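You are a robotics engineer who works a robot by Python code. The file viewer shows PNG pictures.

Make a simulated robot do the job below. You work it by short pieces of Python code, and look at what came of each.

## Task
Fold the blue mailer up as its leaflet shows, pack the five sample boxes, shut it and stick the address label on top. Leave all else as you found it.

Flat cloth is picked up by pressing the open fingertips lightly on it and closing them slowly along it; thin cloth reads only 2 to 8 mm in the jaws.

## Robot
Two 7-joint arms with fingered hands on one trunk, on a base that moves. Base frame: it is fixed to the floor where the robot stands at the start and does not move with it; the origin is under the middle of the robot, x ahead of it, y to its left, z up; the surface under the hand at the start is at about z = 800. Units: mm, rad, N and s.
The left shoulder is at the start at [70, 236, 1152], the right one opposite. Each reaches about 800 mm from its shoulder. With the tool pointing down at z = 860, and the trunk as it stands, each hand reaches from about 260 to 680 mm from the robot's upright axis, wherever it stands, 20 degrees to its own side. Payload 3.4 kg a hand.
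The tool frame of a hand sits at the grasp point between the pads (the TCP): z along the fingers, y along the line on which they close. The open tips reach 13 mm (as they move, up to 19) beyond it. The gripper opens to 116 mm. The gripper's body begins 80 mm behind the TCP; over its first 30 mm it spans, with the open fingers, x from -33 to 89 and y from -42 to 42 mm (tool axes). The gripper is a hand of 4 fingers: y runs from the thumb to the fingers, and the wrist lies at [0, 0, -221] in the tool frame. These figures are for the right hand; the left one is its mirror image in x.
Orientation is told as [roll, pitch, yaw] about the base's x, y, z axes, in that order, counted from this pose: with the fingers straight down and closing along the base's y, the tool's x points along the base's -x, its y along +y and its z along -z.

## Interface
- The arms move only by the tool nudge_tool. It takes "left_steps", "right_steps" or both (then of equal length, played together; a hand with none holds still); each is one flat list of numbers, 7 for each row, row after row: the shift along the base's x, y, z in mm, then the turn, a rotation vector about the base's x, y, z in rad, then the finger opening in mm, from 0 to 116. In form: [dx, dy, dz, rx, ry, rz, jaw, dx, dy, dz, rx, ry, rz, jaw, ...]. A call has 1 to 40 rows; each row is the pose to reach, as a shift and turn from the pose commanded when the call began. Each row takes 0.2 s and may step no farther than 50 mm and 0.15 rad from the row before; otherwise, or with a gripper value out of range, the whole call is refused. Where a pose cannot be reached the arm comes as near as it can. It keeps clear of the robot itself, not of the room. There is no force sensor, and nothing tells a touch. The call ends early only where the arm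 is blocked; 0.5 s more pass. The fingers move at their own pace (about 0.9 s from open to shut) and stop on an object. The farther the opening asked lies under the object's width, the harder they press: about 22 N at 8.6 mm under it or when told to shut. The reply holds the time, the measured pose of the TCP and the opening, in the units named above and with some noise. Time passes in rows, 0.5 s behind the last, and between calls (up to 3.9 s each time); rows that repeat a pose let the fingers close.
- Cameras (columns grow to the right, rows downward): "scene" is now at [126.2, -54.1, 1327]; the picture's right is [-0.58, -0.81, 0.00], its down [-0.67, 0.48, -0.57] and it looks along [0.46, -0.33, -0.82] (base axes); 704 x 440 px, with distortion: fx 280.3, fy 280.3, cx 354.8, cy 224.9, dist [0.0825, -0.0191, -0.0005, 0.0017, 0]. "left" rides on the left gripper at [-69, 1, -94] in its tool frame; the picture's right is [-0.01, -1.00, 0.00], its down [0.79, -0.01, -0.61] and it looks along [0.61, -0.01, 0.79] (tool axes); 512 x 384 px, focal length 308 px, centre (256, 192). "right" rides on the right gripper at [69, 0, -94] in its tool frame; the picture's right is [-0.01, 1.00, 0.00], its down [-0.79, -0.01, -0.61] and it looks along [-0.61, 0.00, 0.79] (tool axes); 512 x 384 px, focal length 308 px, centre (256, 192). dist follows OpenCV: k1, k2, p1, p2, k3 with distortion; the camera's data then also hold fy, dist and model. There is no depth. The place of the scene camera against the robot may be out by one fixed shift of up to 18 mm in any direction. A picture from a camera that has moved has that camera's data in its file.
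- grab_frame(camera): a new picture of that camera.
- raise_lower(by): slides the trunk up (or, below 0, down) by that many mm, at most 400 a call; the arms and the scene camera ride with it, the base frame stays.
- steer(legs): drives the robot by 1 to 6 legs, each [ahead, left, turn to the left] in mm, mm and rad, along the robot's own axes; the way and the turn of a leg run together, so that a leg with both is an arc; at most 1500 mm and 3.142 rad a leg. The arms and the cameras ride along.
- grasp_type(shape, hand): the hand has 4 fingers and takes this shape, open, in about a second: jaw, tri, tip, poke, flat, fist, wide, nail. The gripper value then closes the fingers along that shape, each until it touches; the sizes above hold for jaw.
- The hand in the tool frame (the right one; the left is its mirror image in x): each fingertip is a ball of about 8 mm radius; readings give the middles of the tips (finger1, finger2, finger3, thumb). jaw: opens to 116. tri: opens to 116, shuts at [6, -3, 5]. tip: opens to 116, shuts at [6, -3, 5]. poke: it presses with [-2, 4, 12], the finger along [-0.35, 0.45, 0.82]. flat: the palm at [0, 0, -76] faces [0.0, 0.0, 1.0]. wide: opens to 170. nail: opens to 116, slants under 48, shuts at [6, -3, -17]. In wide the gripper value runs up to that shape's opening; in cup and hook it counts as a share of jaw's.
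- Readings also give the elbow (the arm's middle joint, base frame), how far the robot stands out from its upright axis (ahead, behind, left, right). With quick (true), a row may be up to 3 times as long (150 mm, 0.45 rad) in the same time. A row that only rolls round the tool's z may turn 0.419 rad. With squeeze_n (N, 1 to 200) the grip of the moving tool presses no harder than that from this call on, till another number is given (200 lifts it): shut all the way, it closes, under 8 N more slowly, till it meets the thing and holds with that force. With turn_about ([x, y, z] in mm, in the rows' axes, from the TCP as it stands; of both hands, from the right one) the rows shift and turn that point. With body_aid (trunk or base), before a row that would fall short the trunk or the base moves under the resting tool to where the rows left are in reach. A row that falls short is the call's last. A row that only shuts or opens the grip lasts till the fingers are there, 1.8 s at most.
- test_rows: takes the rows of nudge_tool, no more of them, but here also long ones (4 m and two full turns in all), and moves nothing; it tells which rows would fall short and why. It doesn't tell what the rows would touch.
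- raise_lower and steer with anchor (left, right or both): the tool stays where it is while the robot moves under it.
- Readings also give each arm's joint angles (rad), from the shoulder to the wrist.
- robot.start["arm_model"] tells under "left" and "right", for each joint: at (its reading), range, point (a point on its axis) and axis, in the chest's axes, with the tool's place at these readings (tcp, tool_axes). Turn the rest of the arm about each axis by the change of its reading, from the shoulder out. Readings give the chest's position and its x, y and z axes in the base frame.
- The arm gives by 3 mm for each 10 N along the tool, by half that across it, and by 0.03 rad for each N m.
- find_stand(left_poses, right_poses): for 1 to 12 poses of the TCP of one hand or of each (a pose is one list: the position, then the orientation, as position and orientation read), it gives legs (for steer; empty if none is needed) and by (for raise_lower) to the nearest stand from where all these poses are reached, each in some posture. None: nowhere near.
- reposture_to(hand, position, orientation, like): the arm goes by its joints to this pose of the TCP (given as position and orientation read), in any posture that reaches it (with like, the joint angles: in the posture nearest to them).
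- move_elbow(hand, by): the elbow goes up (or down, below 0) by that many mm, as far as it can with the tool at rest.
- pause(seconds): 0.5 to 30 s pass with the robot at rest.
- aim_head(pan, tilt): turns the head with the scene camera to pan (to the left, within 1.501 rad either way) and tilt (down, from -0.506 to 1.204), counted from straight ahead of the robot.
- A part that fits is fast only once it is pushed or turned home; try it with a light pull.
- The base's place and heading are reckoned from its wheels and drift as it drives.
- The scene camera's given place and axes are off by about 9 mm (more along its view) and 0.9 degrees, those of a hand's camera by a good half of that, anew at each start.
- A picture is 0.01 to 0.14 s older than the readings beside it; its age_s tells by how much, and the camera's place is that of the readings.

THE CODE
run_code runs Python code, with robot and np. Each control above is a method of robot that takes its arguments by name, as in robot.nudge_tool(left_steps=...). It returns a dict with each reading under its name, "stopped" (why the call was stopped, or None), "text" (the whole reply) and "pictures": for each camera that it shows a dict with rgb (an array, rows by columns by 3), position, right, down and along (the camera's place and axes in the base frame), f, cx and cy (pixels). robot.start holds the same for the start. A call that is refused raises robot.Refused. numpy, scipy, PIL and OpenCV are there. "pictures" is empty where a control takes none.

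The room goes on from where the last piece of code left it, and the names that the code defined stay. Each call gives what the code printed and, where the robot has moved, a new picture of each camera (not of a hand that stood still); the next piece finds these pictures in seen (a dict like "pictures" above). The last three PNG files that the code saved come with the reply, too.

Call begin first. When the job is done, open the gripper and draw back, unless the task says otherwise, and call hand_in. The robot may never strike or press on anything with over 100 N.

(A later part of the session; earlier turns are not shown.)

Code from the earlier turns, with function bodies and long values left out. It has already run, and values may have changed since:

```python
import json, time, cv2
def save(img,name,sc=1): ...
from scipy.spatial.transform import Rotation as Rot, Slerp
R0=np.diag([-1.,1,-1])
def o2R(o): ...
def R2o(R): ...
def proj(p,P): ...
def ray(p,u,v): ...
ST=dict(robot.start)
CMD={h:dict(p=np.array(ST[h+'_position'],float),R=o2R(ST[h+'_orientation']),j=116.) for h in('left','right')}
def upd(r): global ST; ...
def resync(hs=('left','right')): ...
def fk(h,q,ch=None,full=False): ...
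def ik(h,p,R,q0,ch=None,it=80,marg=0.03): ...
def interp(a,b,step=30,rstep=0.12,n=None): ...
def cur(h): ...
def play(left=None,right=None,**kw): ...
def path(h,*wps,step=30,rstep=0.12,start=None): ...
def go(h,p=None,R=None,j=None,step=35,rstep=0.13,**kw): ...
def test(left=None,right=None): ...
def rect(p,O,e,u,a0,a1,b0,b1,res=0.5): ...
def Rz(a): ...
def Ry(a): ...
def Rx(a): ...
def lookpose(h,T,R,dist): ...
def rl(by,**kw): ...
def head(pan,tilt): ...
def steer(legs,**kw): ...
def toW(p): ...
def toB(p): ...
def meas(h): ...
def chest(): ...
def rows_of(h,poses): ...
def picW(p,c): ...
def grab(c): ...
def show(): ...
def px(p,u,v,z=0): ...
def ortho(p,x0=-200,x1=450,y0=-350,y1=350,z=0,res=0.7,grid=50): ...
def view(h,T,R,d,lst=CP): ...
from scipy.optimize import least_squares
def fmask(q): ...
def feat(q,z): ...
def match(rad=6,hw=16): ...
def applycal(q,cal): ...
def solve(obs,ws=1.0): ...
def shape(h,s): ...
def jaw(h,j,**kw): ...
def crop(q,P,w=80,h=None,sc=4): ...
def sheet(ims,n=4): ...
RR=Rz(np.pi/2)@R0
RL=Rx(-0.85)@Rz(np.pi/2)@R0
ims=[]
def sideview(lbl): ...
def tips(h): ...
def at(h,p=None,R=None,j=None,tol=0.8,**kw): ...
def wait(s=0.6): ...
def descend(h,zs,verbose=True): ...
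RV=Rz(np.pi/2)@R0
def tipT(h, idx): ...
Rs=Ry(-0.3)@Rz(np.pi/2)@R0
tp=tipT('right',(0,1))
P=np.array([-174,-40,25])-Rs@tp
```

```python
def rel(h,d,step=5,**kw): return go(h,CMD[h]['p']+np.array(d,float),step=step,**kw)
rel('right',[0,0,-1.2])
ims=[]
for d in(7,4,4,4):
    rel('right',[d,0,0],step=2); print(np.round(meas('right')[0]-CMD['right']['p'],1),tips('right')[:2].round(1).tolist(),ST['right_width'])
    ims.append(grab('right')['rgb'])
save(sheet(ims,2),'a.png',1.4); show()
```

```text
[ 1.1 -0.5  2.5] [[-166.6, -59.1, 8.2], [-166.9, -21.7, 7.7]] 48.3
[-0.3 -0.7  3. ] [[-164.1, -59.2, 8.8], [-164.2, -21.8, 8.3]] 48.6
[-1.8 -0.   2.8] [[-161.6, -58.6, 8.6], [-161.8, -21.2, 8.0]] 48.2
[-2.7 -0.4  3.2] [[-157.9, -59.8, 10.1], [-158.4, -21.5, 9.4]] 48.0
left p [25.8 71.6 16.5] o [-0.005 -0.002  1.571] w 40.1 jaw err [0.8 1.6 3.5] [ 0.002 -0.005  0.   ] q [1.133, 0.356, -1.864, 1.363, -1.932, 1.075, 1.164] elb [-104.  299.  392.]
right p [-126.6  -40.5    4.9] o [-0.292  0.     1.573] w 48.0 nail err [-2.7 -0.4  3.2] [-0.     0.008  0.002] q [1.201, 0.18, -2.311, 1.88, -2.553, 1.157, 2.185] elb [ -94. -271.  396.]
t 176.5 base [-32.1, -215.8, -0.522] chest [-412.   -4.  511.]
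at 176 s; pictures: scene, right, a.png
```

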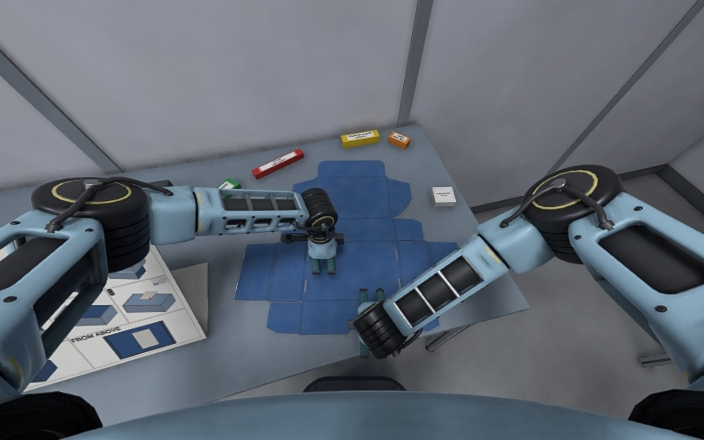

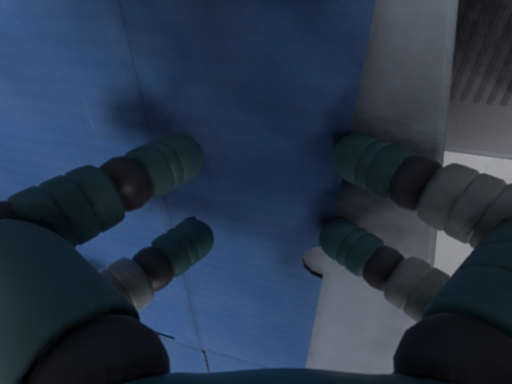

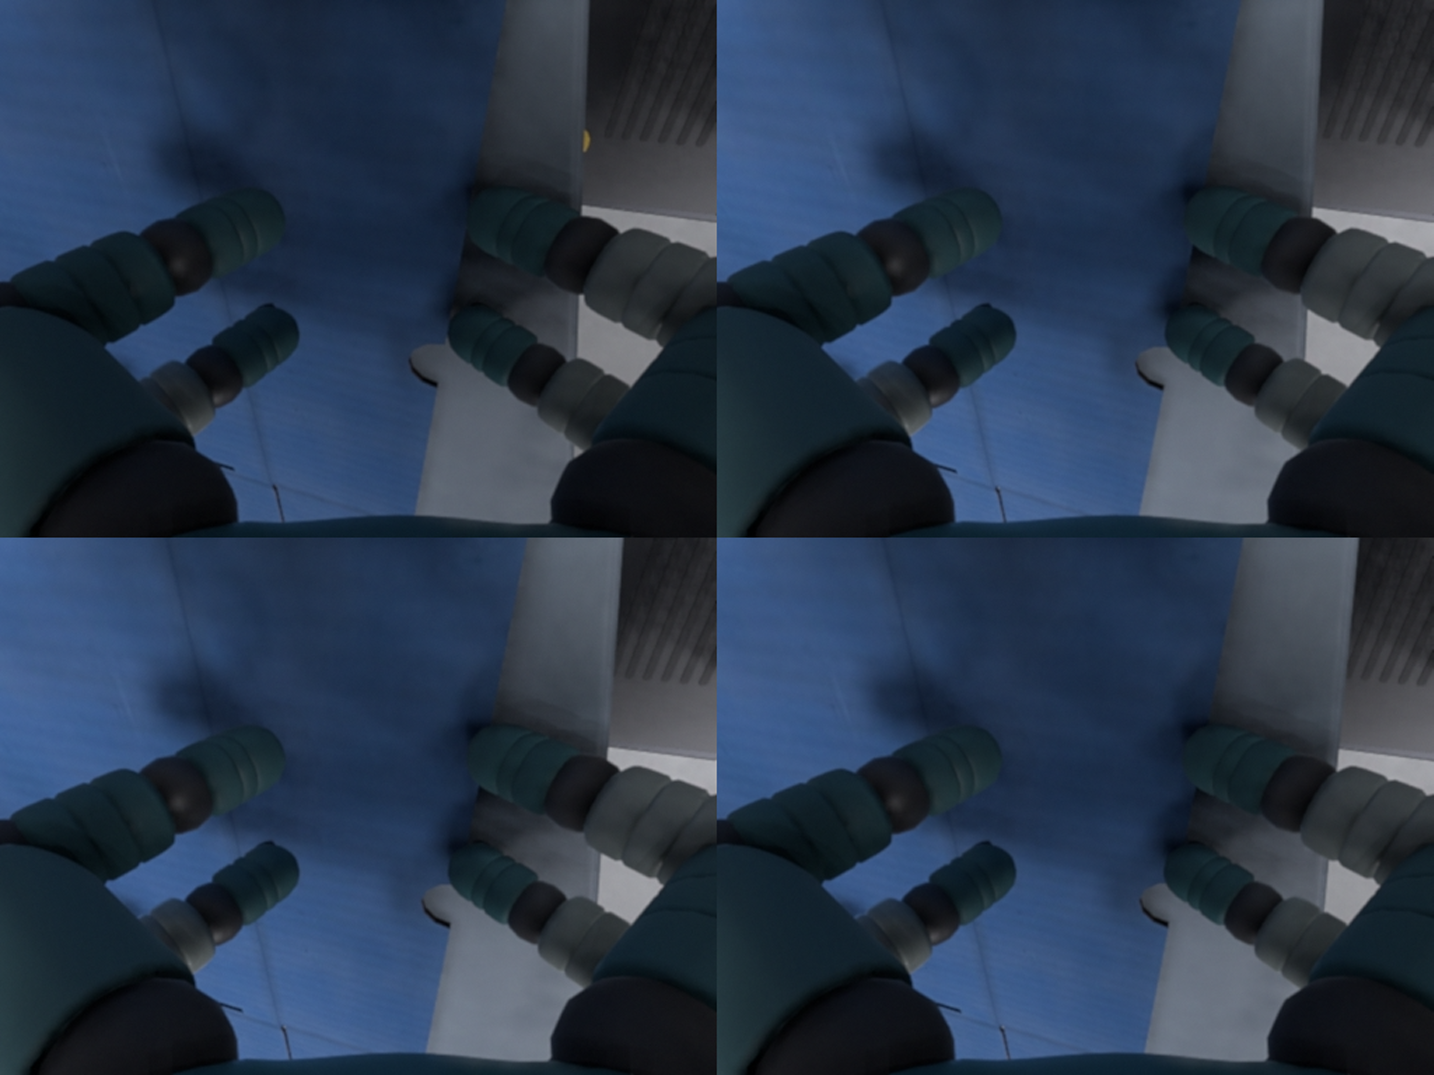

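```python
ims=[]
for d in([0,0,5],[0.5,0,5],[1,0,5],[2,0,5]):
    rel('right',d,step=2); print(np.round(meas('right')[0]-CMD['right']['p'],1),tips('right')[:2].round(1).tolist(),ST['right_width'])
    ims.append(grab('right')['rgb'])
save(sheet(ims,2),'a.png',1.4); show()
```

```text
[-0.2 -1.3  0.3] [[-156.1, -60.2, 10.7], [-156.5, -22.1, 9.0]] 48.4
[ 0.2 -1.4  0.8] [[-155.0, -60.5, 17.3], [-155.5, -22.3, 16.1]] 48.5
[ 0.8 -0.4 -0.8] [[-153.0, -59.1, 19.6], [-151.9, -21.3, 20.5]] 48.1
[ 1.3 -0.3  0.6] [[-150.5, -59.0, 26.0], [-149.5, -21.1, 26.9]] 48.1
left p [26.3 70.4 15.8] o [0.005 0.002 1.571] w 41.0 jaw err [1.3 0.4 2.8] [-0.002  0.005  0.   ] q [1.133, 0.358, -1.861, 1.367, -1.925, 1.077, 1.162] elb [-104.  303.  395.]
right p [-119.1  -40.3   22.3] o [-0.3   -0.002  1.57 ] w 48.1 nail err [ 1.3 -0.3  0.6] [ 0.002 -0.    -0.001] q [1.251, 0.19, -2.299, 1.932, -2.527, 1.178, 2.19] elb [ -88. -273.  408.]
t 181.5 base [-32.1, -215.8, -0.522] chest [-409.   -4.  513.]
at 181 s; pictures: scene, right, a.png
```

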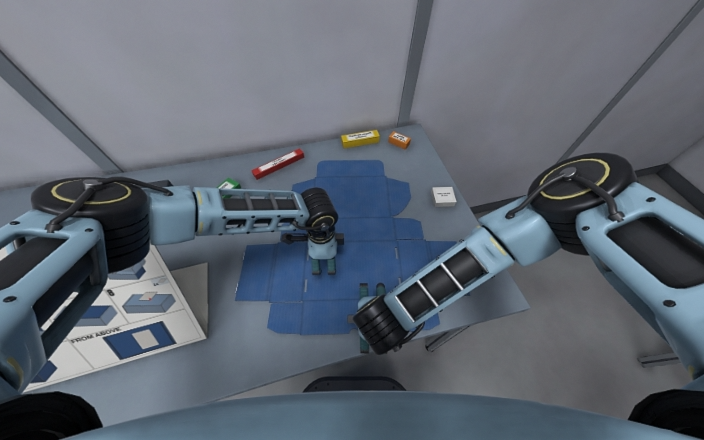

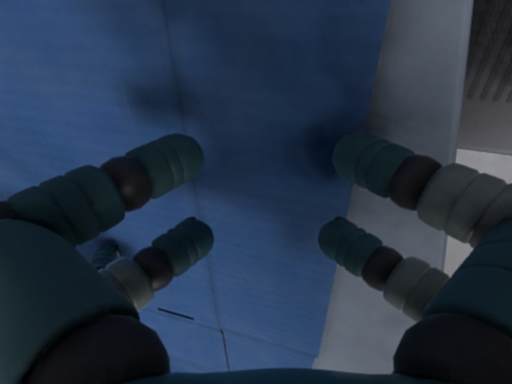

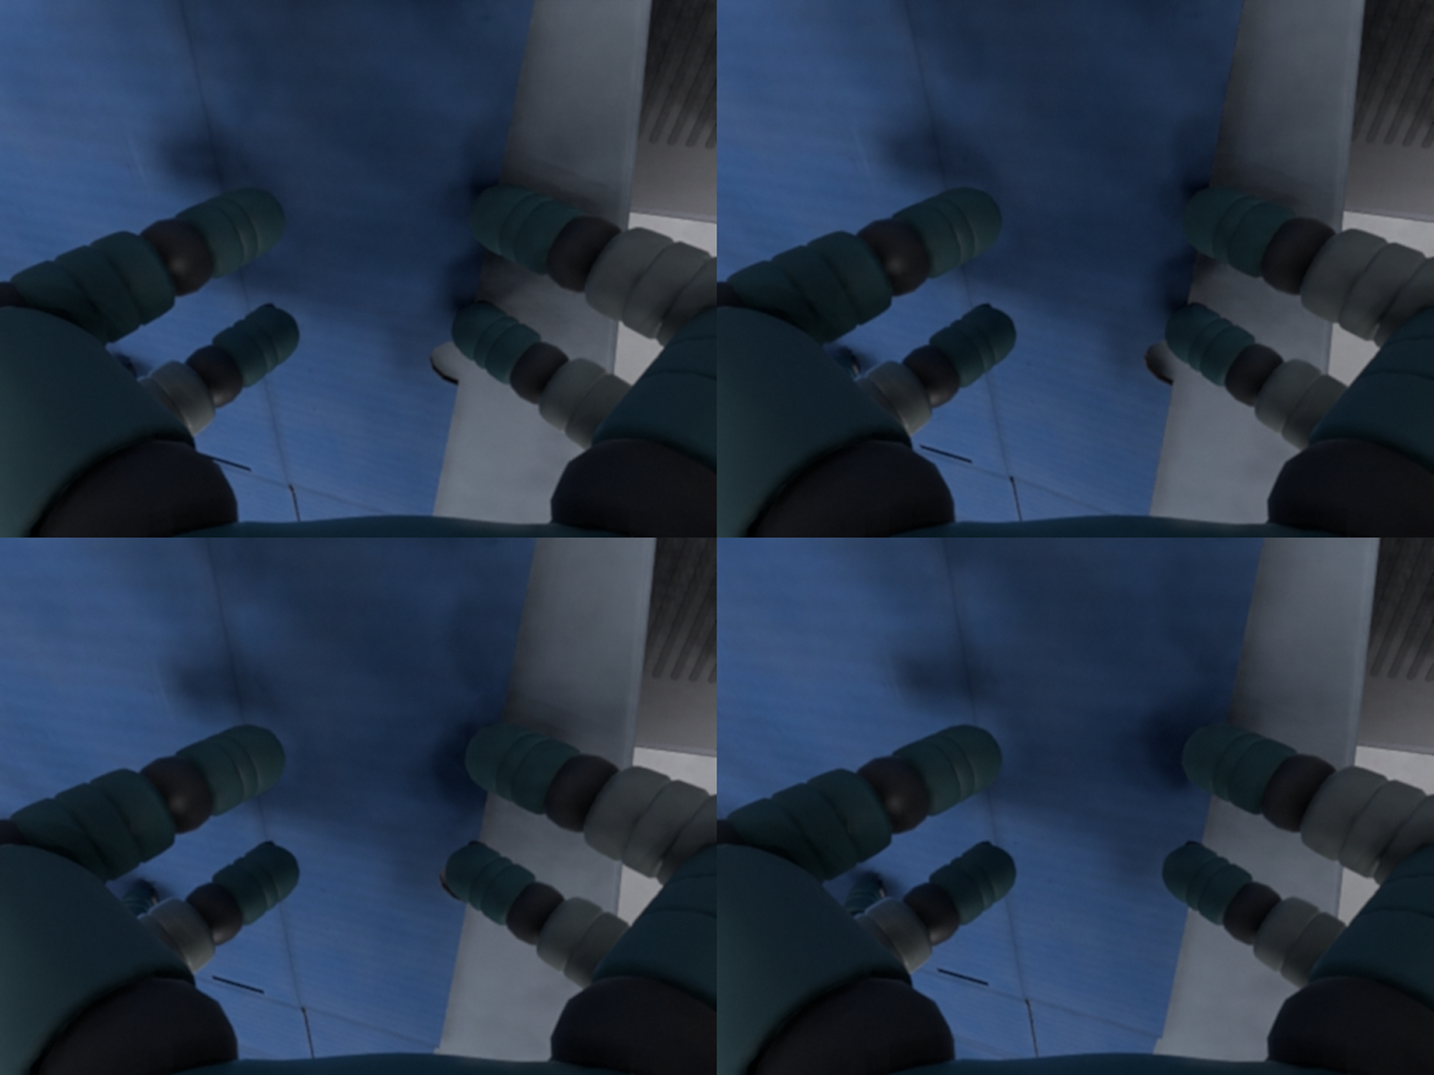

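```python
def mirror(P): return [(x,-y) for x,y in P]
PAN={'base':[(-82,-125.5),(82,-125.5),(82,125.5),(-82,125.5)],
 'front':[(-82,-123),(-159,-123),(-159,123),(-82,123)],
 'back':[(82,-123),(161,-123),(161,123),(82,123)],
 'lid':[(161,-114.5),(320,-114.5),(320,114.5),(161,114.5)],
 'tuck':[(320,-110),(372,-110),(386,-104),(392,-90),(392,90),(386,104),(372,110),(320,110)],
 'wingL':[(163,114.5),(166,128),(178,146),(202,165),(232,184),(289,184),(312,114.5)],
 'feL':[(-84,123),(-84,195),(-89,200),(-141,200),(-153,175),(-157,123)],
 'beL':[(84,123),(84,195),(89,200),(142,200),(155,175),(159,123)],
 'sideL':[(-82,125.5),(-82,204),(82,204),(82,125.5)],
 'stripL':[(-78,204),(-78,211),(78,211),(78,204)],
 'innerL':[(-78,211),(-76,287),(-58,287),(-58,292),(-28,292),(-28,287),(28,287),(28,292),(58,292),(58,287),(76,287),(78,211)],
 'slot1L':[(26,117.5),(59,117.5),(59,122.5),(26,122.5)],'slot2L':[(-26,117.5),(-59,117.5),(-59,122.5),(-26,122.5)]}
for k in list(PAN):
    if k.endswith('L'): PAN[k[:-1]+'R']=mirror(PAN[k])
HIN={'front':('base',(-82,0),(0,1)),'back':('base',(82,0),(0,-1)),'lid':('back',(161,0),(0,-1)),'tuck':('lid',(320,0),(0,-1))}
for S,s in(('L',1),('R',-1)):
    HIN['wing'+S]=('lid',(0,114.5*s),(s,0)); HIN['fe'+S]=('front',(0,123*s),(s,0)); HIN['be'+S]=('back',(0,123*s),(s,0))
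    HIN['side'+S]=('base',(0,125.5*s),(s,0)); HIN['strip'+S]=('side'+S,(0,204*s),(s,0)); HIN['inner'+S]=('strip'+S,(0,211*s),(s,0))
    HIN['slot1'+S]=('base',(0,0),(1,0)); HIN['slot2'+S]=('base',(0,0),(1,0))
BX=dict(x=0,y=1.3,yaw=-0.009)   # pose and crease angles (deg)
def panT(k,B=None):
    B=B or BX
    if k=='base': return Rz(B['yaw'])@Ry(np.radians(B.get('pitch',0)))@Rx(np.radians(B.get('roll',0))),np.array([B['x'],B['y'],B.get('z',1.5)])
    par,c,a=HIN[k]; R,t=panT(par,B); c=np.r_[c,0.]; Ri=Rot.from_rotvec(np.r_[a,0.]*np.radians(B.get(k,0))).as_matrix()
    return R@Ri,R@(c-Ri@c)+t
def panP(k,P=None,B=None):
    R,t=panT(k,B); P=np.array(PAN[k] if P is None else P,float)
    if P.shape[-1]==2: P=np.concatenate([P,np.zeros(P.shape[:-1]+(1,))],-1)
    return P@R.T+t
def overlay(q,B=None,sc=2,only=None,col=(255,255,0),roi=None,gain=1.0):
    im=cv2.resize((q['rgb']*gain).clip(0,255).astype(np.uint8),None,fx=sc,fy=sc,interpolation=cv2.INTER_CUBIC)
    for k in (only or PAN):
        P=panP(k,B=B)
        for a,b in zip(P,np.roll(P,-1,0)):
            n=max(2,int(np.linalg.norm(b-a)/5)); uv=(proj(q,np.linspace(a,b,n))+0.5)*sc-0.5
            for u,v in uv:
                if 0<=u<im.shape[1] and 0<=v<im.shape[0]: cv2.circle(im,(int(round(u)),int(round(v))),1,col,-1)
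    if roi: im=im[roi[1]*sc:roi[3]*sc,roi[0]*sc:roi[2]*sc]
    return im
q=grab('scene'); qr=grab('right')
save(overlay(q,sc=4,roi=(200,130,520,360),gain=1.3),'a.png'); save(overlay(qr,gain=1.6),'b.png')
print(px(qr,388,5,3),px(qr,320,350,3),px(qr,165,10,3),px(qr,220,330,3))
```

```text
[-151.134  -97.527    3.   ] [-155.005  111.276    3.   ] [-74.468 -94.265   3.   ] [-77.753 125.591   3.   ]
at 181 s; pictures: a.png, b.png
```

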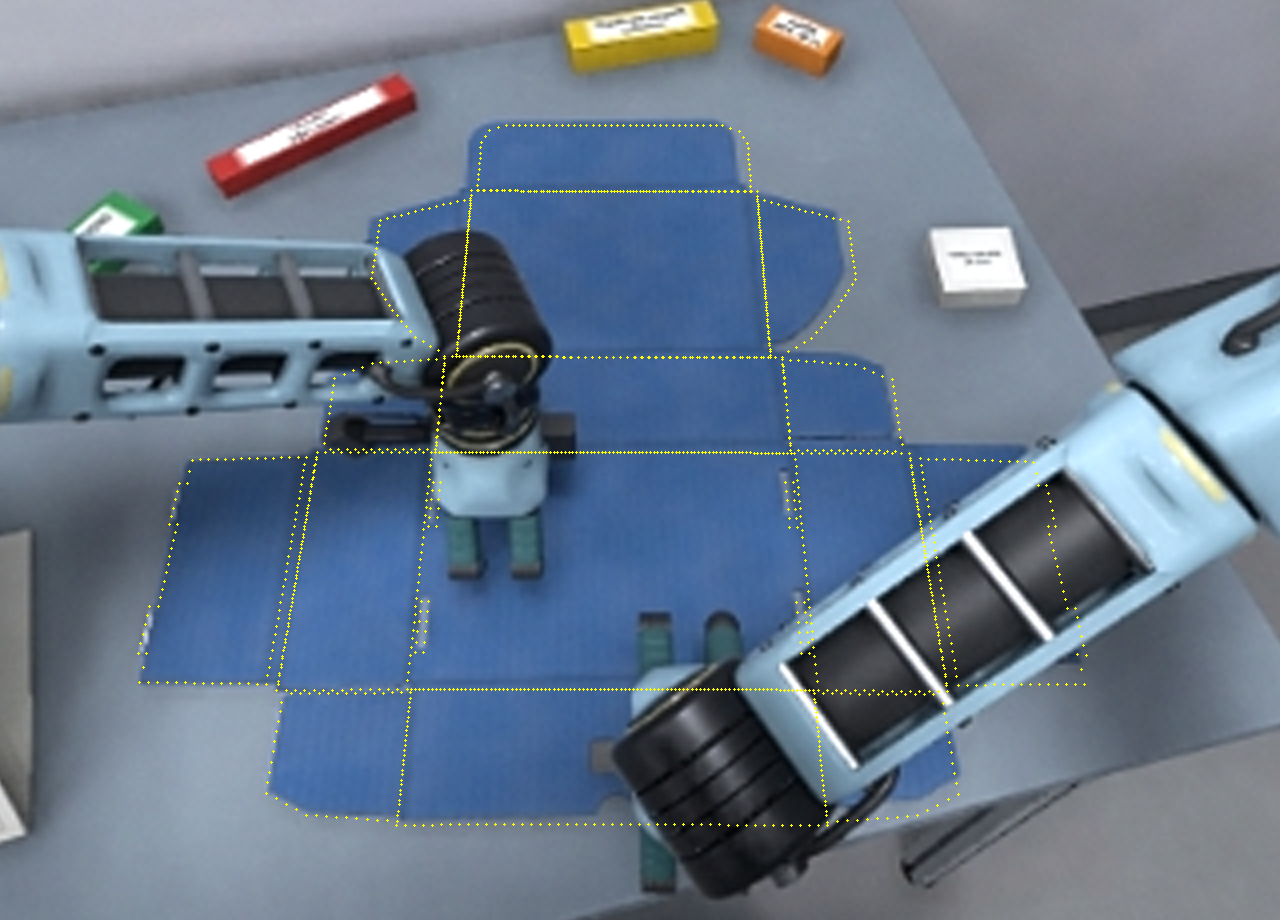

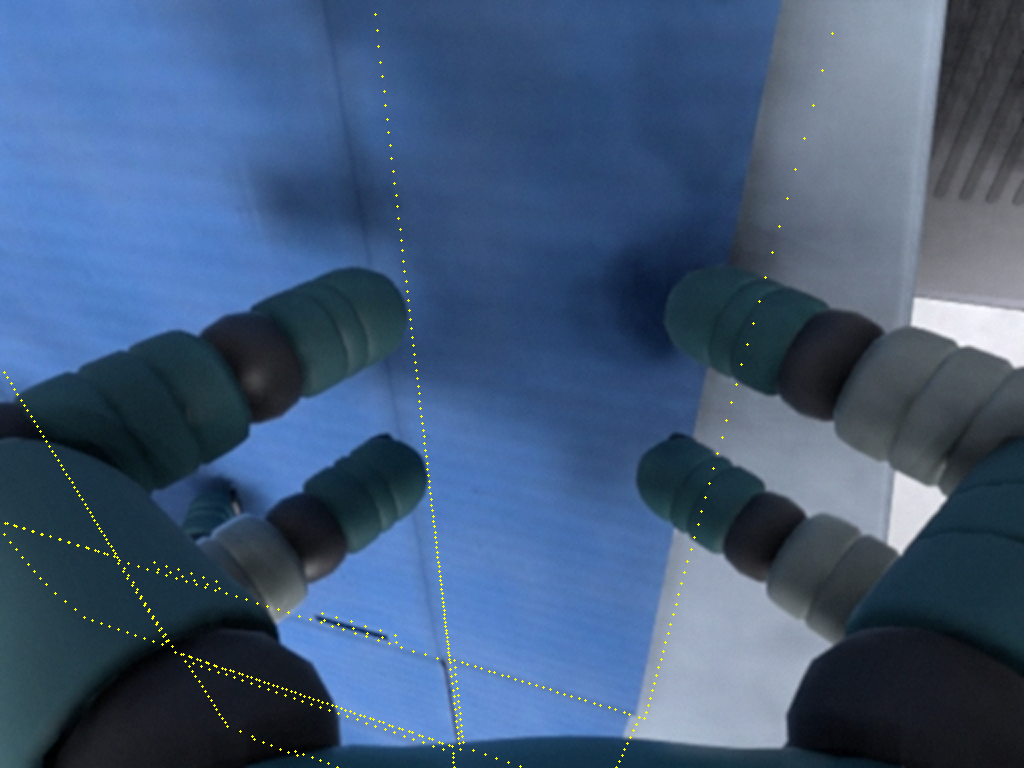

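```python
BX.update(x=6,y=2,yaw=0.018)
rel('right',[-22,0,10],step=15)
rel('left',[0,0,15],step=15); jaw('left',100); at('left',[28,70,22]); descend('left',[17,14,12,10])
Rs=Rz(BX['yaw'])@Ry(-0.5)@Rz(np.pi/2)@R0
tp=np.array([0,28.3,-12.8])
def tipgo(h,T,R,tp,**kw): return at(h,np.array(T,float)-R@tp,R,**kw)
tipgo('right',[-166,-40,16],Rs,tp)
descend('right',CMD['right']['p'][2]-np.array([5,7,8.5,10]))
print(tips('right'))
for d in(5,3,2,2):
    rel('right',[d,0,0],step=2); print(np.round(meas('right')[0]-CMD['right']['p'],1),tips('right')[:2].round(1).tolist(),ST['right_width'])
save(overlay(grab('right'),gain=1.6,only=['front']),'a.png')
```

```text
17 [-0.5 -0.6 -1.8] [10.2 10.2 10.  10.1] 99.8
14 [ 0.  -0.   0.9] [10.3 11.3  9.7  9.8] 99.8
12 [ 0.2 -0.2  2.7] [10.  10.9  9.6  9.8] 99.9
10 [ 0.6 -0.2  4.4] [10.1 10.8 10.2  9.7] 97.8
13.334685950302173 [ 1.   1.1 -0.2] [10.4 11.7 38.9 38.5] 48.1
11.334685950302173 [-0.2  0.  -0.5] [ 8.1  9.4 36.6 36.2] 48.1
9.834685950302173 [ 0.4  1.5 -0.1] [ 8.5  8.3 35.4 35.1] 48.1
8.334685950302173 [0.5 1.8 1. ] [ 8.1  7.9 35.  34.7] 47.9
[[-165.876  -57.632    8.084]
 [-165.556  -18.921    7.899]
 [-115.996  -17.93    35.015]
 [-115.279  -56.123   34.746]]
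[-0.6 -0.1  1.3] [[-161.9, -59.5, 8.5], [-161.6, -20.8, 8.4]] 48.0
[-2.2  1.1  1. ] [[-160.9, -58.1, 8.3], [-162.1, -20.2, 7.3]] 48.4
[-2.4  2.   1.3] [[-159.2, -57.0, 8.7], [-160.4, -19.2, 7.6]] 48.3
[-2.8 -0.   0.7] [[-157.6, -59.1, 8.1], [-158.7, -21.2, 7.2]] 48.3
at 198 s; pictures: scene, right, left, a.png
```

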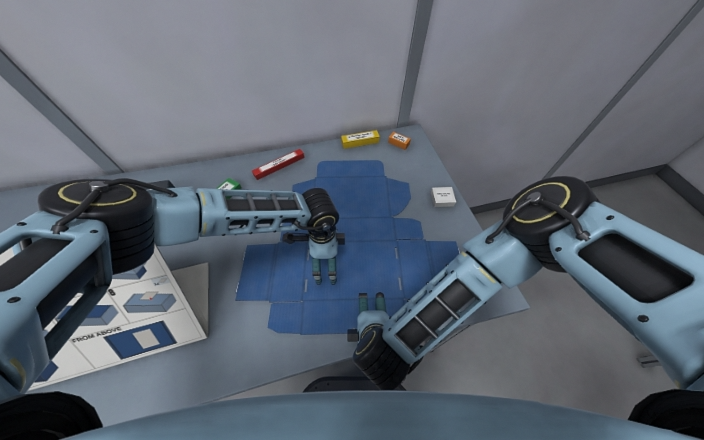

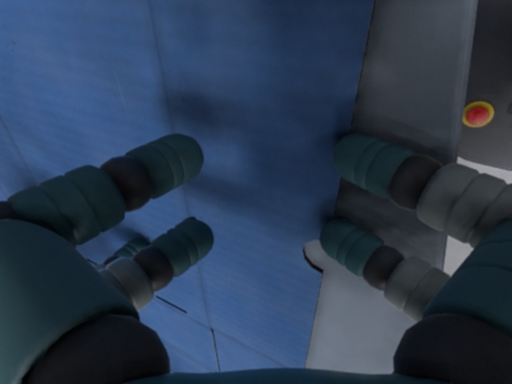

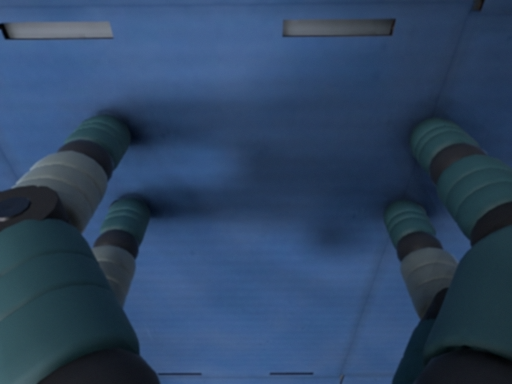

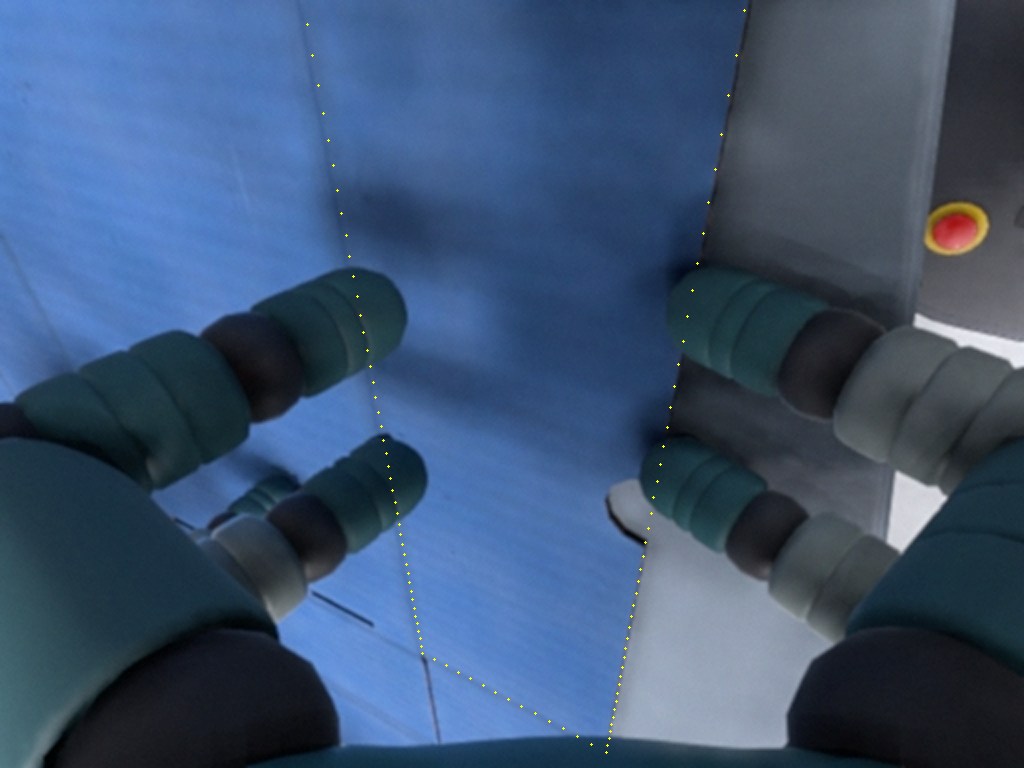

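```python
rel('right',[1.5,0,0],step=1); print(np.round(meas('right')[0]-CMD['right']['p'],1),tips('right')[:2].round(1).tolist())
P0=CMD['right']['p'].copy()
def arc(phi,r=77): return np.array([r*(1-np.cos(np.radians(phi))),0,r*np.sin(np.radians(phi))])
ims=[];ph0=0
for ph in(5,10,16,24):
    play(right=[(P0+arc(a)+[0.04*a,0,0],Rs,48) for a in np.linspace(ph0,ph,4)[1:]]); ph0=ph
    print(ph,np.round(meas('right')[0]-CMD['right']['p'],1),tips('right')[:2].round(1).tolist())
    ims.append(overlay(grab('right'),dict(BX,front=ph),sc=1,gain=1.6,only=['front']))
save(sheet(ims,2),'a.png',1.4)
```

```text
[-4.4  1.1  1.9] [[-157.9, -57.6, 8.6], [-158.9, -20.1, 8.4]]
5 [-1.8 -0.5 -2. ] [[-155.0, -59.4, 10.2], [-155.8, -21.2, 9.9]]
10 [-2.4 -1.1 -1.7] [[-153.6, -60.0, 18.7], [-154.2, -22.8, 18.2]]
16 [ 0.2  1.3 -0.5] [[-148.6, -57.5, 28.2], [-148.8, -19.8, 28.4]]
24 [-1.3 -0.8  0.9] [[-146.1, -59.7, 39.7], [-146.3, -22.0, 39.9]]
at 204 s; pictures: scene, right, a.png
```

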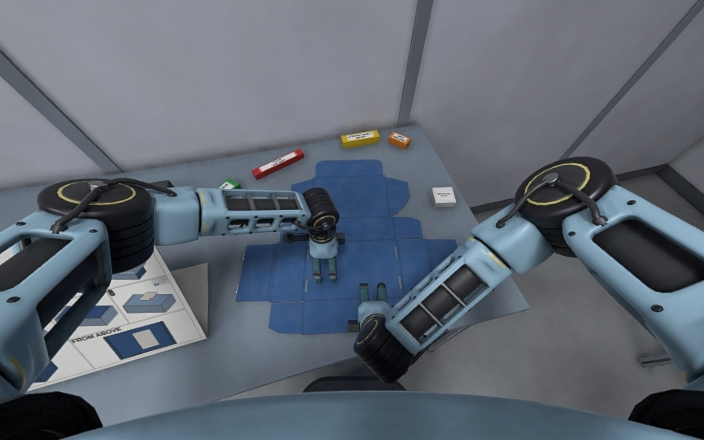

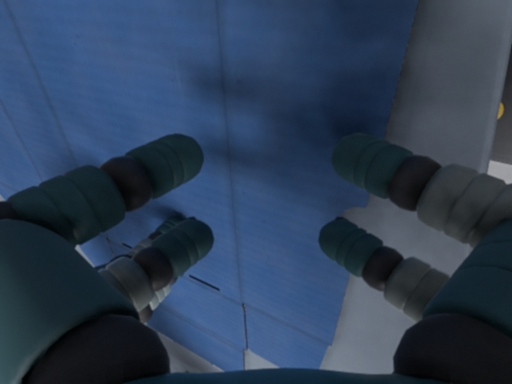

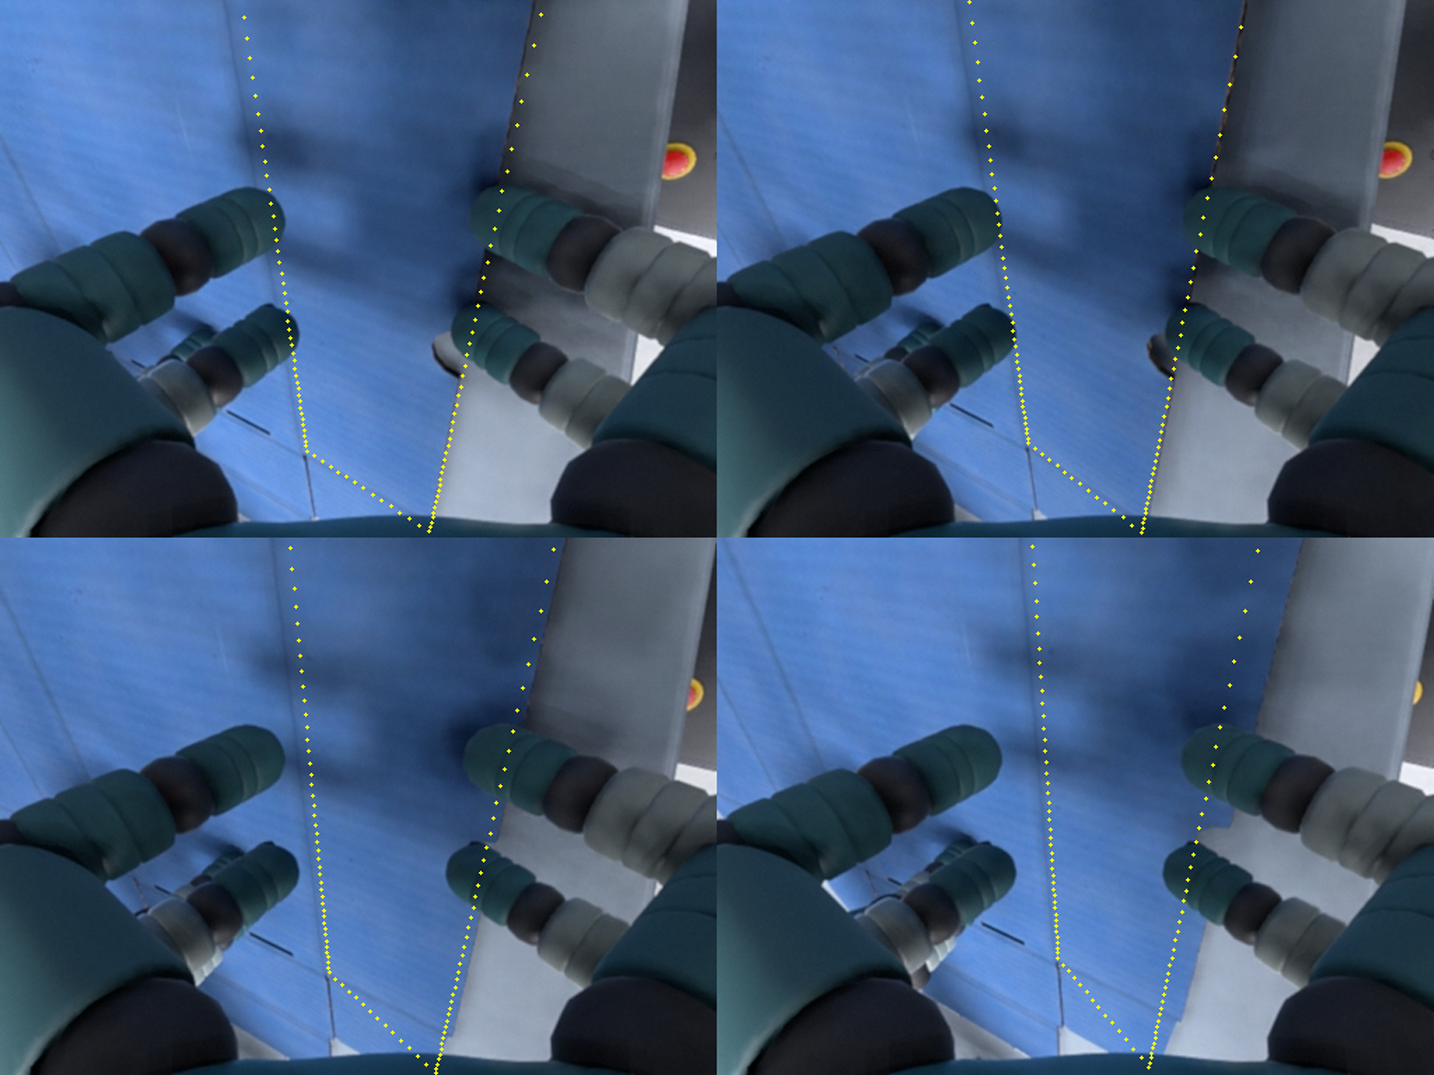

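```python
def fitpose(q,pairs,B=None,keys=('x','y','yaw'),quiet=False):
    # pairs: (panel,(x,y) on the blank,(u,v)[,picture])
    B=dict(B or BX)
    def res(v):
        b=dict(B,**dict(zip(keys,v)))
        return np.concatenate([proj(p[3] if len(p)>3 else q,panP(p[0],[p[1]],b))[0]-np.array(p[2]) for p in pairs])
    s=least_squares(res,[B.get(k,0) for k in keys],x_scale='jac')
    B.update({k:round(float(v),4) for k,v in zip(keys,s.x)})
    if not quiet: print({k:B[k] for k in keys},'res',np.round(s.fun,1))
    return B
def slotfit(q,B=None,keys=('x','y','yaw'),names=('slot1L','slot2L','slot1R','slot2R'),rad=14):
    B=B or BX; pairs=[]
    for n in names:
        c=np.mean(PAN[n],0); R,t=panT('base',B); O=R@np.r_[c,0]+t
        im=rect(dict(q,rgb=q['rgb'].astype(np.float32)),O,R[:,0],R[:,1],-22-rad,22+rad,-8-rad,8+rad,0.5)
        f=im[...,0]/np.maximum(im[...,2],1)
        T=np.zeros((32,88),np.float32); T[11:21,11:77]=1; T=cv2.GaussianBlur(T,(0,0),2)
        cc=cv2.matchTemplate(f,T,cv2.TM_CCOEFF_NORMED); a,b=np.unravel_index(cc.argmax(),cc.shape)
        if cc.max()>0.6: pairs.append(('base',tuple(c),proj(q,O+R[:,0]*(b*0.5-rad)+R[:,1]*(rad-a*0.5))))
        print(n,round(float(cc.max()),2),end='; ')
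    return fitpose(q,pairs,B,keys) if len(pairs)>=2 else B
rel('right',[-22,0,0],step=15)
rel('left',[0,0,40],step=20); jaw('left',116); go('left',[35,10,90]); wait()
ql=grab('left'); qs=grab('scene')
B1=slotfit(ql); B2=slotfit(qs)
save(overlay(qs,B2,sc=4,roi=(200,130,520,360),gain=1.3),'a.png')
```

```text
slot1L 0.0; slot2L 0.0; slot1R 0.88; slot2R 0.91; {'x': 8.4571, 'y': 1.7389, 'yaw': 0.027} res [-1.1 -0.1  1.1 -0.3]
slot1L 0.95; slot2L 0.95; slot1R 0.94; slot2R 0.95; {'x': 8.8618, 'y': 2.167, 'yaw': 0.0256} res [-0.2  0.2 -0.1 -0.2  0.2  0.1  0.1 -0.1]
at 208 s; pictures: scene, right, left, a.png
```

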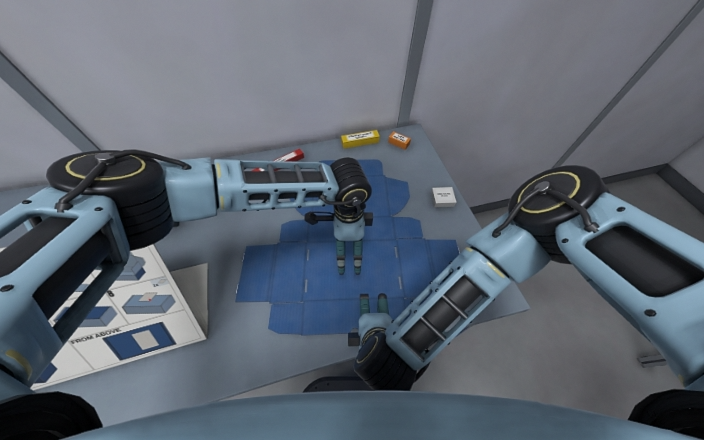

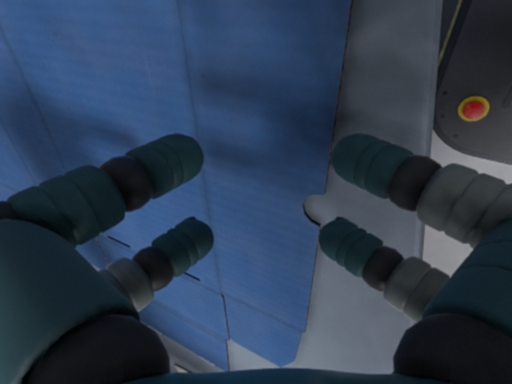

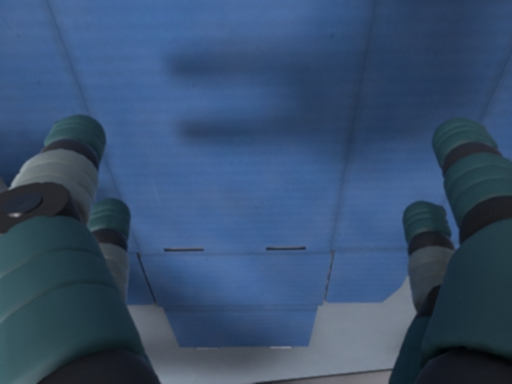

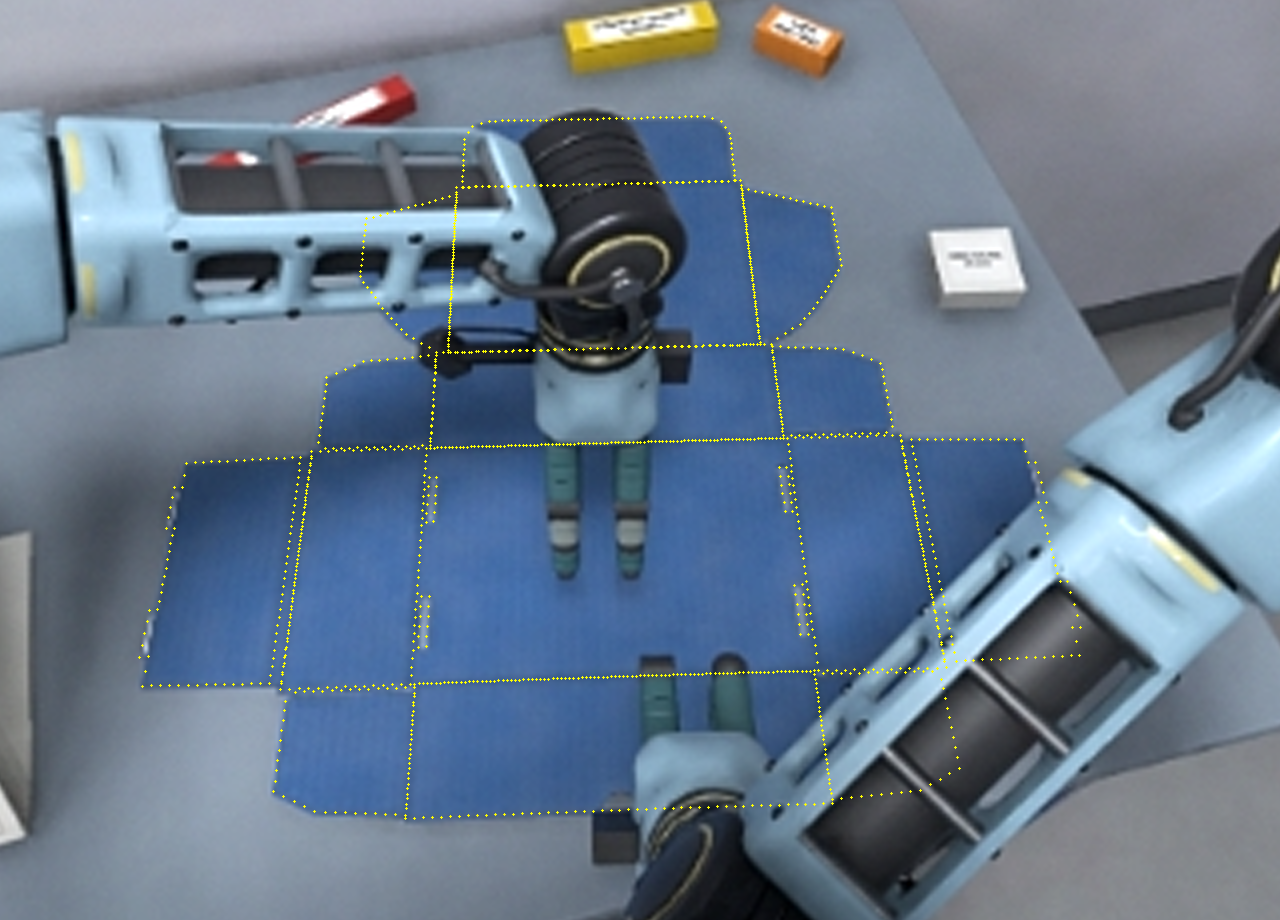

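```python
BX.update(B2)
at('left',[20,-10,22]); descend('left',[14,11,8.5])
def bR(): return Rz(BX['yaw'])
def bP(p): return bR()@np.array(p,float)+[BX['x'],BX['y'],0]
def Rt(t): return bR()@Ry(-t)@Rz(np.pi/2)@R0
tipgo('right',bP([-174,-40,16]),Rt(0.5),tp)
descend('right',CMD['right']['p'][2]-np.array([7,10]))
for d in(7,3,2):
    rel('right',[d,0,0],step=2); print(np.round(meas('right')[0]-CMD['right']['p'],1),tips('right')[:2].round(1).tolist(),ST['right_width'])
T0=CMD['right']['p']+Rt(0.5)@tp; print(T0)
def hookpose(a):
    t=0.5+0.3*np.clip((a-5)/20,0,1); R=Rt(t)
    return (T0+bR()@(arc(a)+np.array([np.cos(np.radians(a)),0,-np.sin(np.radians(a))])*min(a*0.2,5))-R@tp,R,48)
ims=[];ph0=0
for ph in(10,18,28,42):
    play(right=[hookpose(a) for a in np.linspace(ph0,ph,6)[1:]]); ph0=ph
    print(ph,np.round(meas('right')[0]-CMD['right']['p'],1),tips('right')[:2].round(1).tolist())
    ims.append(overlay(grab('right'),dict(BX,front=ph),sc=1,gain=1.6,only=['front']))
save(sheet(ims,2),'a.png',1.4)
```

```text
14 [ 0.4 -1.4  2.4] [12.1 13.1 12.  11.6] 115.9
11 [ 0.4 -1.3  3.2] [ 9.8  9.5 10.1  8.8] 115.9
8.5 [ 0.4 -1.1  5.3] [ 8.4  8.9  9.3 10.1] 115.0
11.334685950302173 [ 0.5  1.2 -1.2] [ 9.3  9.5 35.8 35.6] 47.7
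8.334685950302173 [ 0.1  0.2 -1.4] [ 7.1  6.3 32.6 32.4] 47.0
[-2.3  0.6  1. ] [[-159.8, -60.4, 7.9], [-160.3, -22.5, 7.4]] 48.3
[-1.7  1.1  1.6] [[-156.8, -59.8, 8.2], [-156.8, -22.0, 8.0]] 48.4
[-3.2  1.2  1.5] [[-156.3, -59.7, 8.1], [-156.2, -21.9, 7.9]] 48.4
[-152.057  -42.274    6.   ]
10 [ 1.7  0.2 -1.8] [[-148.2, -60.7, 17.7], [-147.9, -22.7, 18.7]]
18 [ 0.6 -0.1 -1.4] [[-145.2, -60.9, 27.5], [-145.1, -23.0, 28.7]]
28 [ 1.6  0.5 -2.3] [[-138.0, -60.3, 37.7], [-138.1, -22.4, 39.0]]
42 [-0.1  0.4 -1.8] [[-129.6, -60.1, 52.6], [-129.7, -22.2, 53.9]]
at 225 s; pictures: scene, right, left, a.png
```

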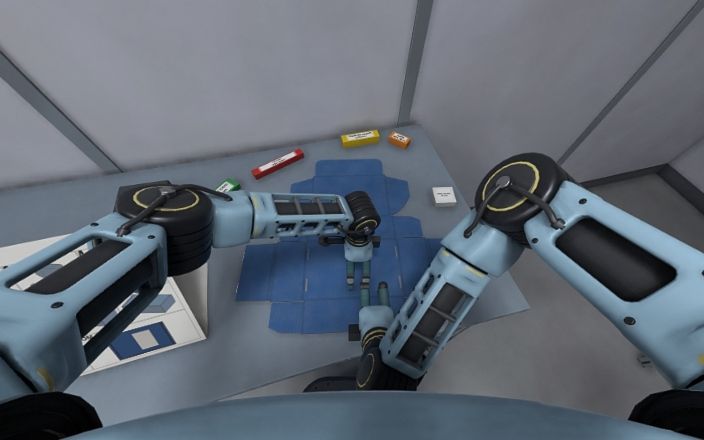

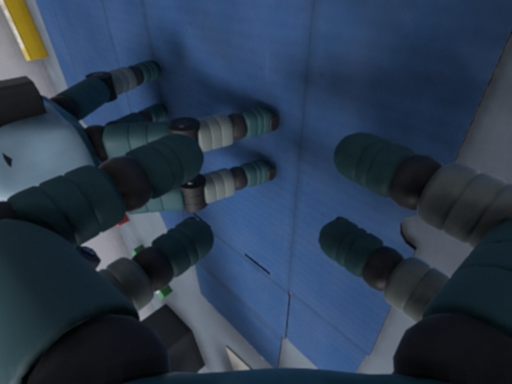

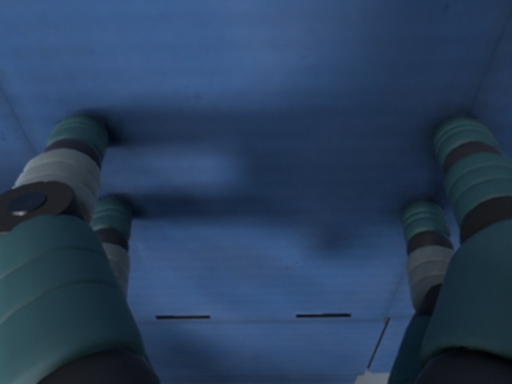

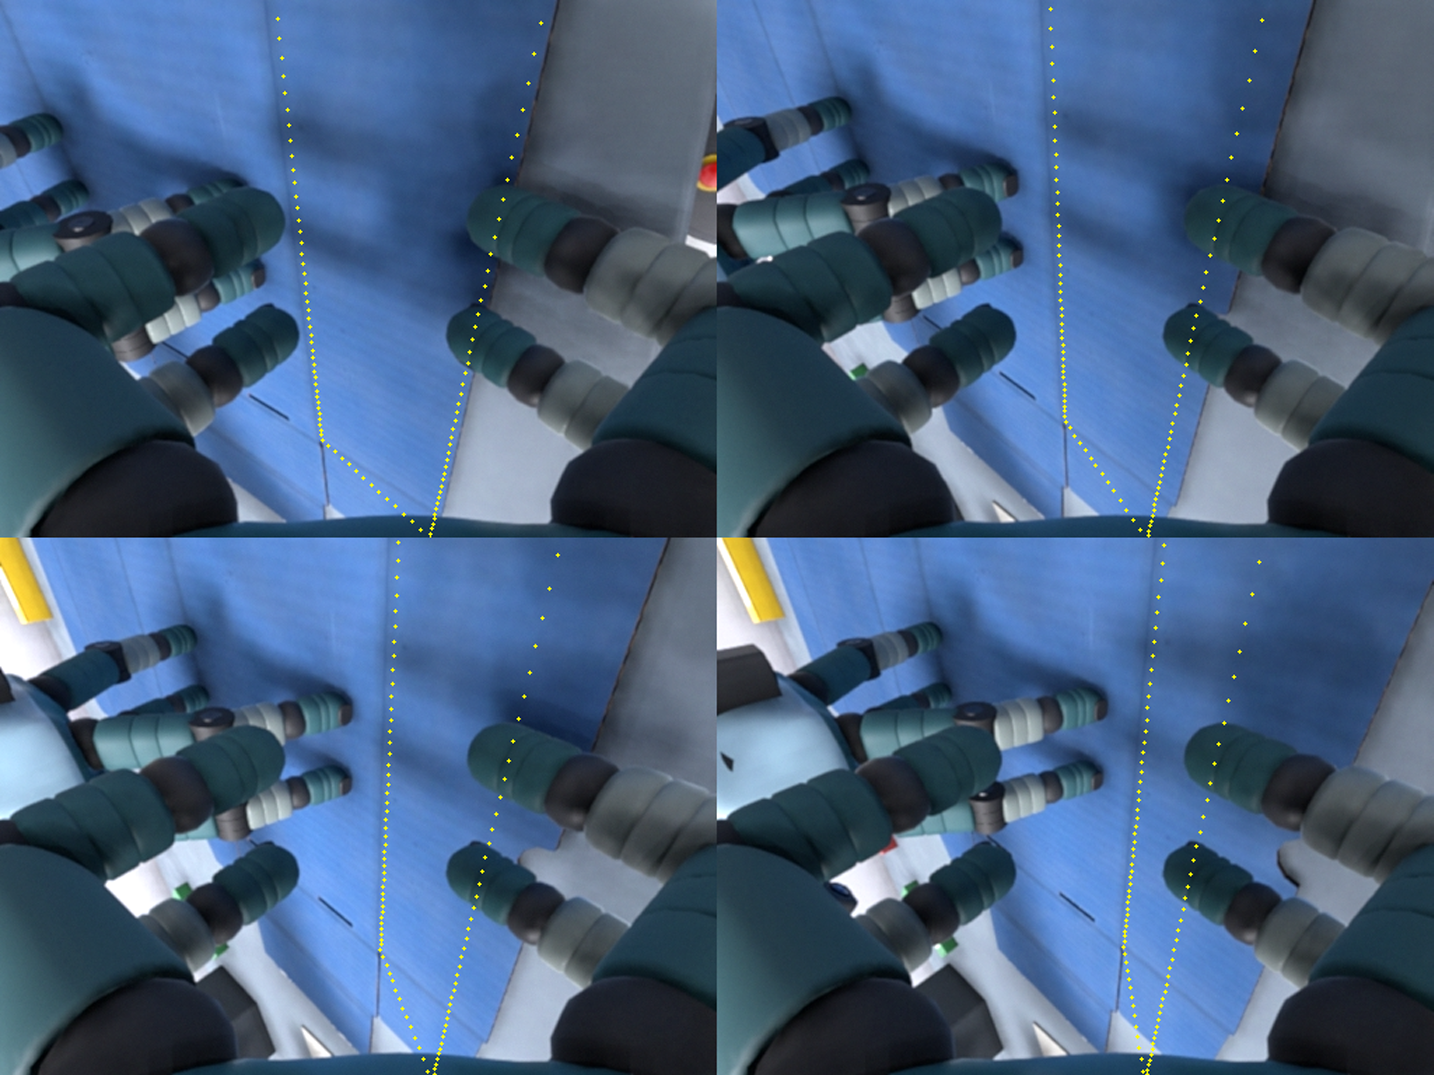

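```python
go('right',[-170,-150,150],Rt(0.5))
descend('left',[11.5])
rel('left',[-70,-20,0],step=6)
show()
qs=grab('scene'); BX.update(x=BX['x']-70,y=BX['y']-20); B2=slotfit(qs)
save(overlay(qs,B2,sc=4,roi=(200,150,520,380),gain=1.3),'a.png')
```

```text
11.5 [-0.1 -1.6  4.9] [11.6 10.8 11.4 10.9] 115.7
left p [-50.4 -30.9  13.6] o [-0.    -0.001  1.569] w 114.6 jaw err [-0.4 -0.9  2.1] [ 0.001 -0.    -0.002] q [1.066, 0.126, -1.887, 1.412, -2.053, 1.159, 1.471] elb [-105.  238.  369.]
right p [-154.5 -125.1  130.5] o [-0.565  0.     1.599] w 48.3 nail err [ 15.5  24.9 -19.5] [ 0.002 -0.065  0.003] q [1.541, 0.229, -2.56, 2.517, -2.8, 1.562, 2.595] elb [ -76. -292.  476.]
t 230.7 base [-32.1, -215.8, -0.522] chest [-408.   -6.  512.]
slot1L 0.63; slot2L 0.6; slot1R 0.6; slot2R 0.19; {'x': -47.3092, 'y': -10.9768, 'yaw': 0.0256} res [0. 0. 0. 0.]
at 231 s; pictures: scene, right, left, a.png
```

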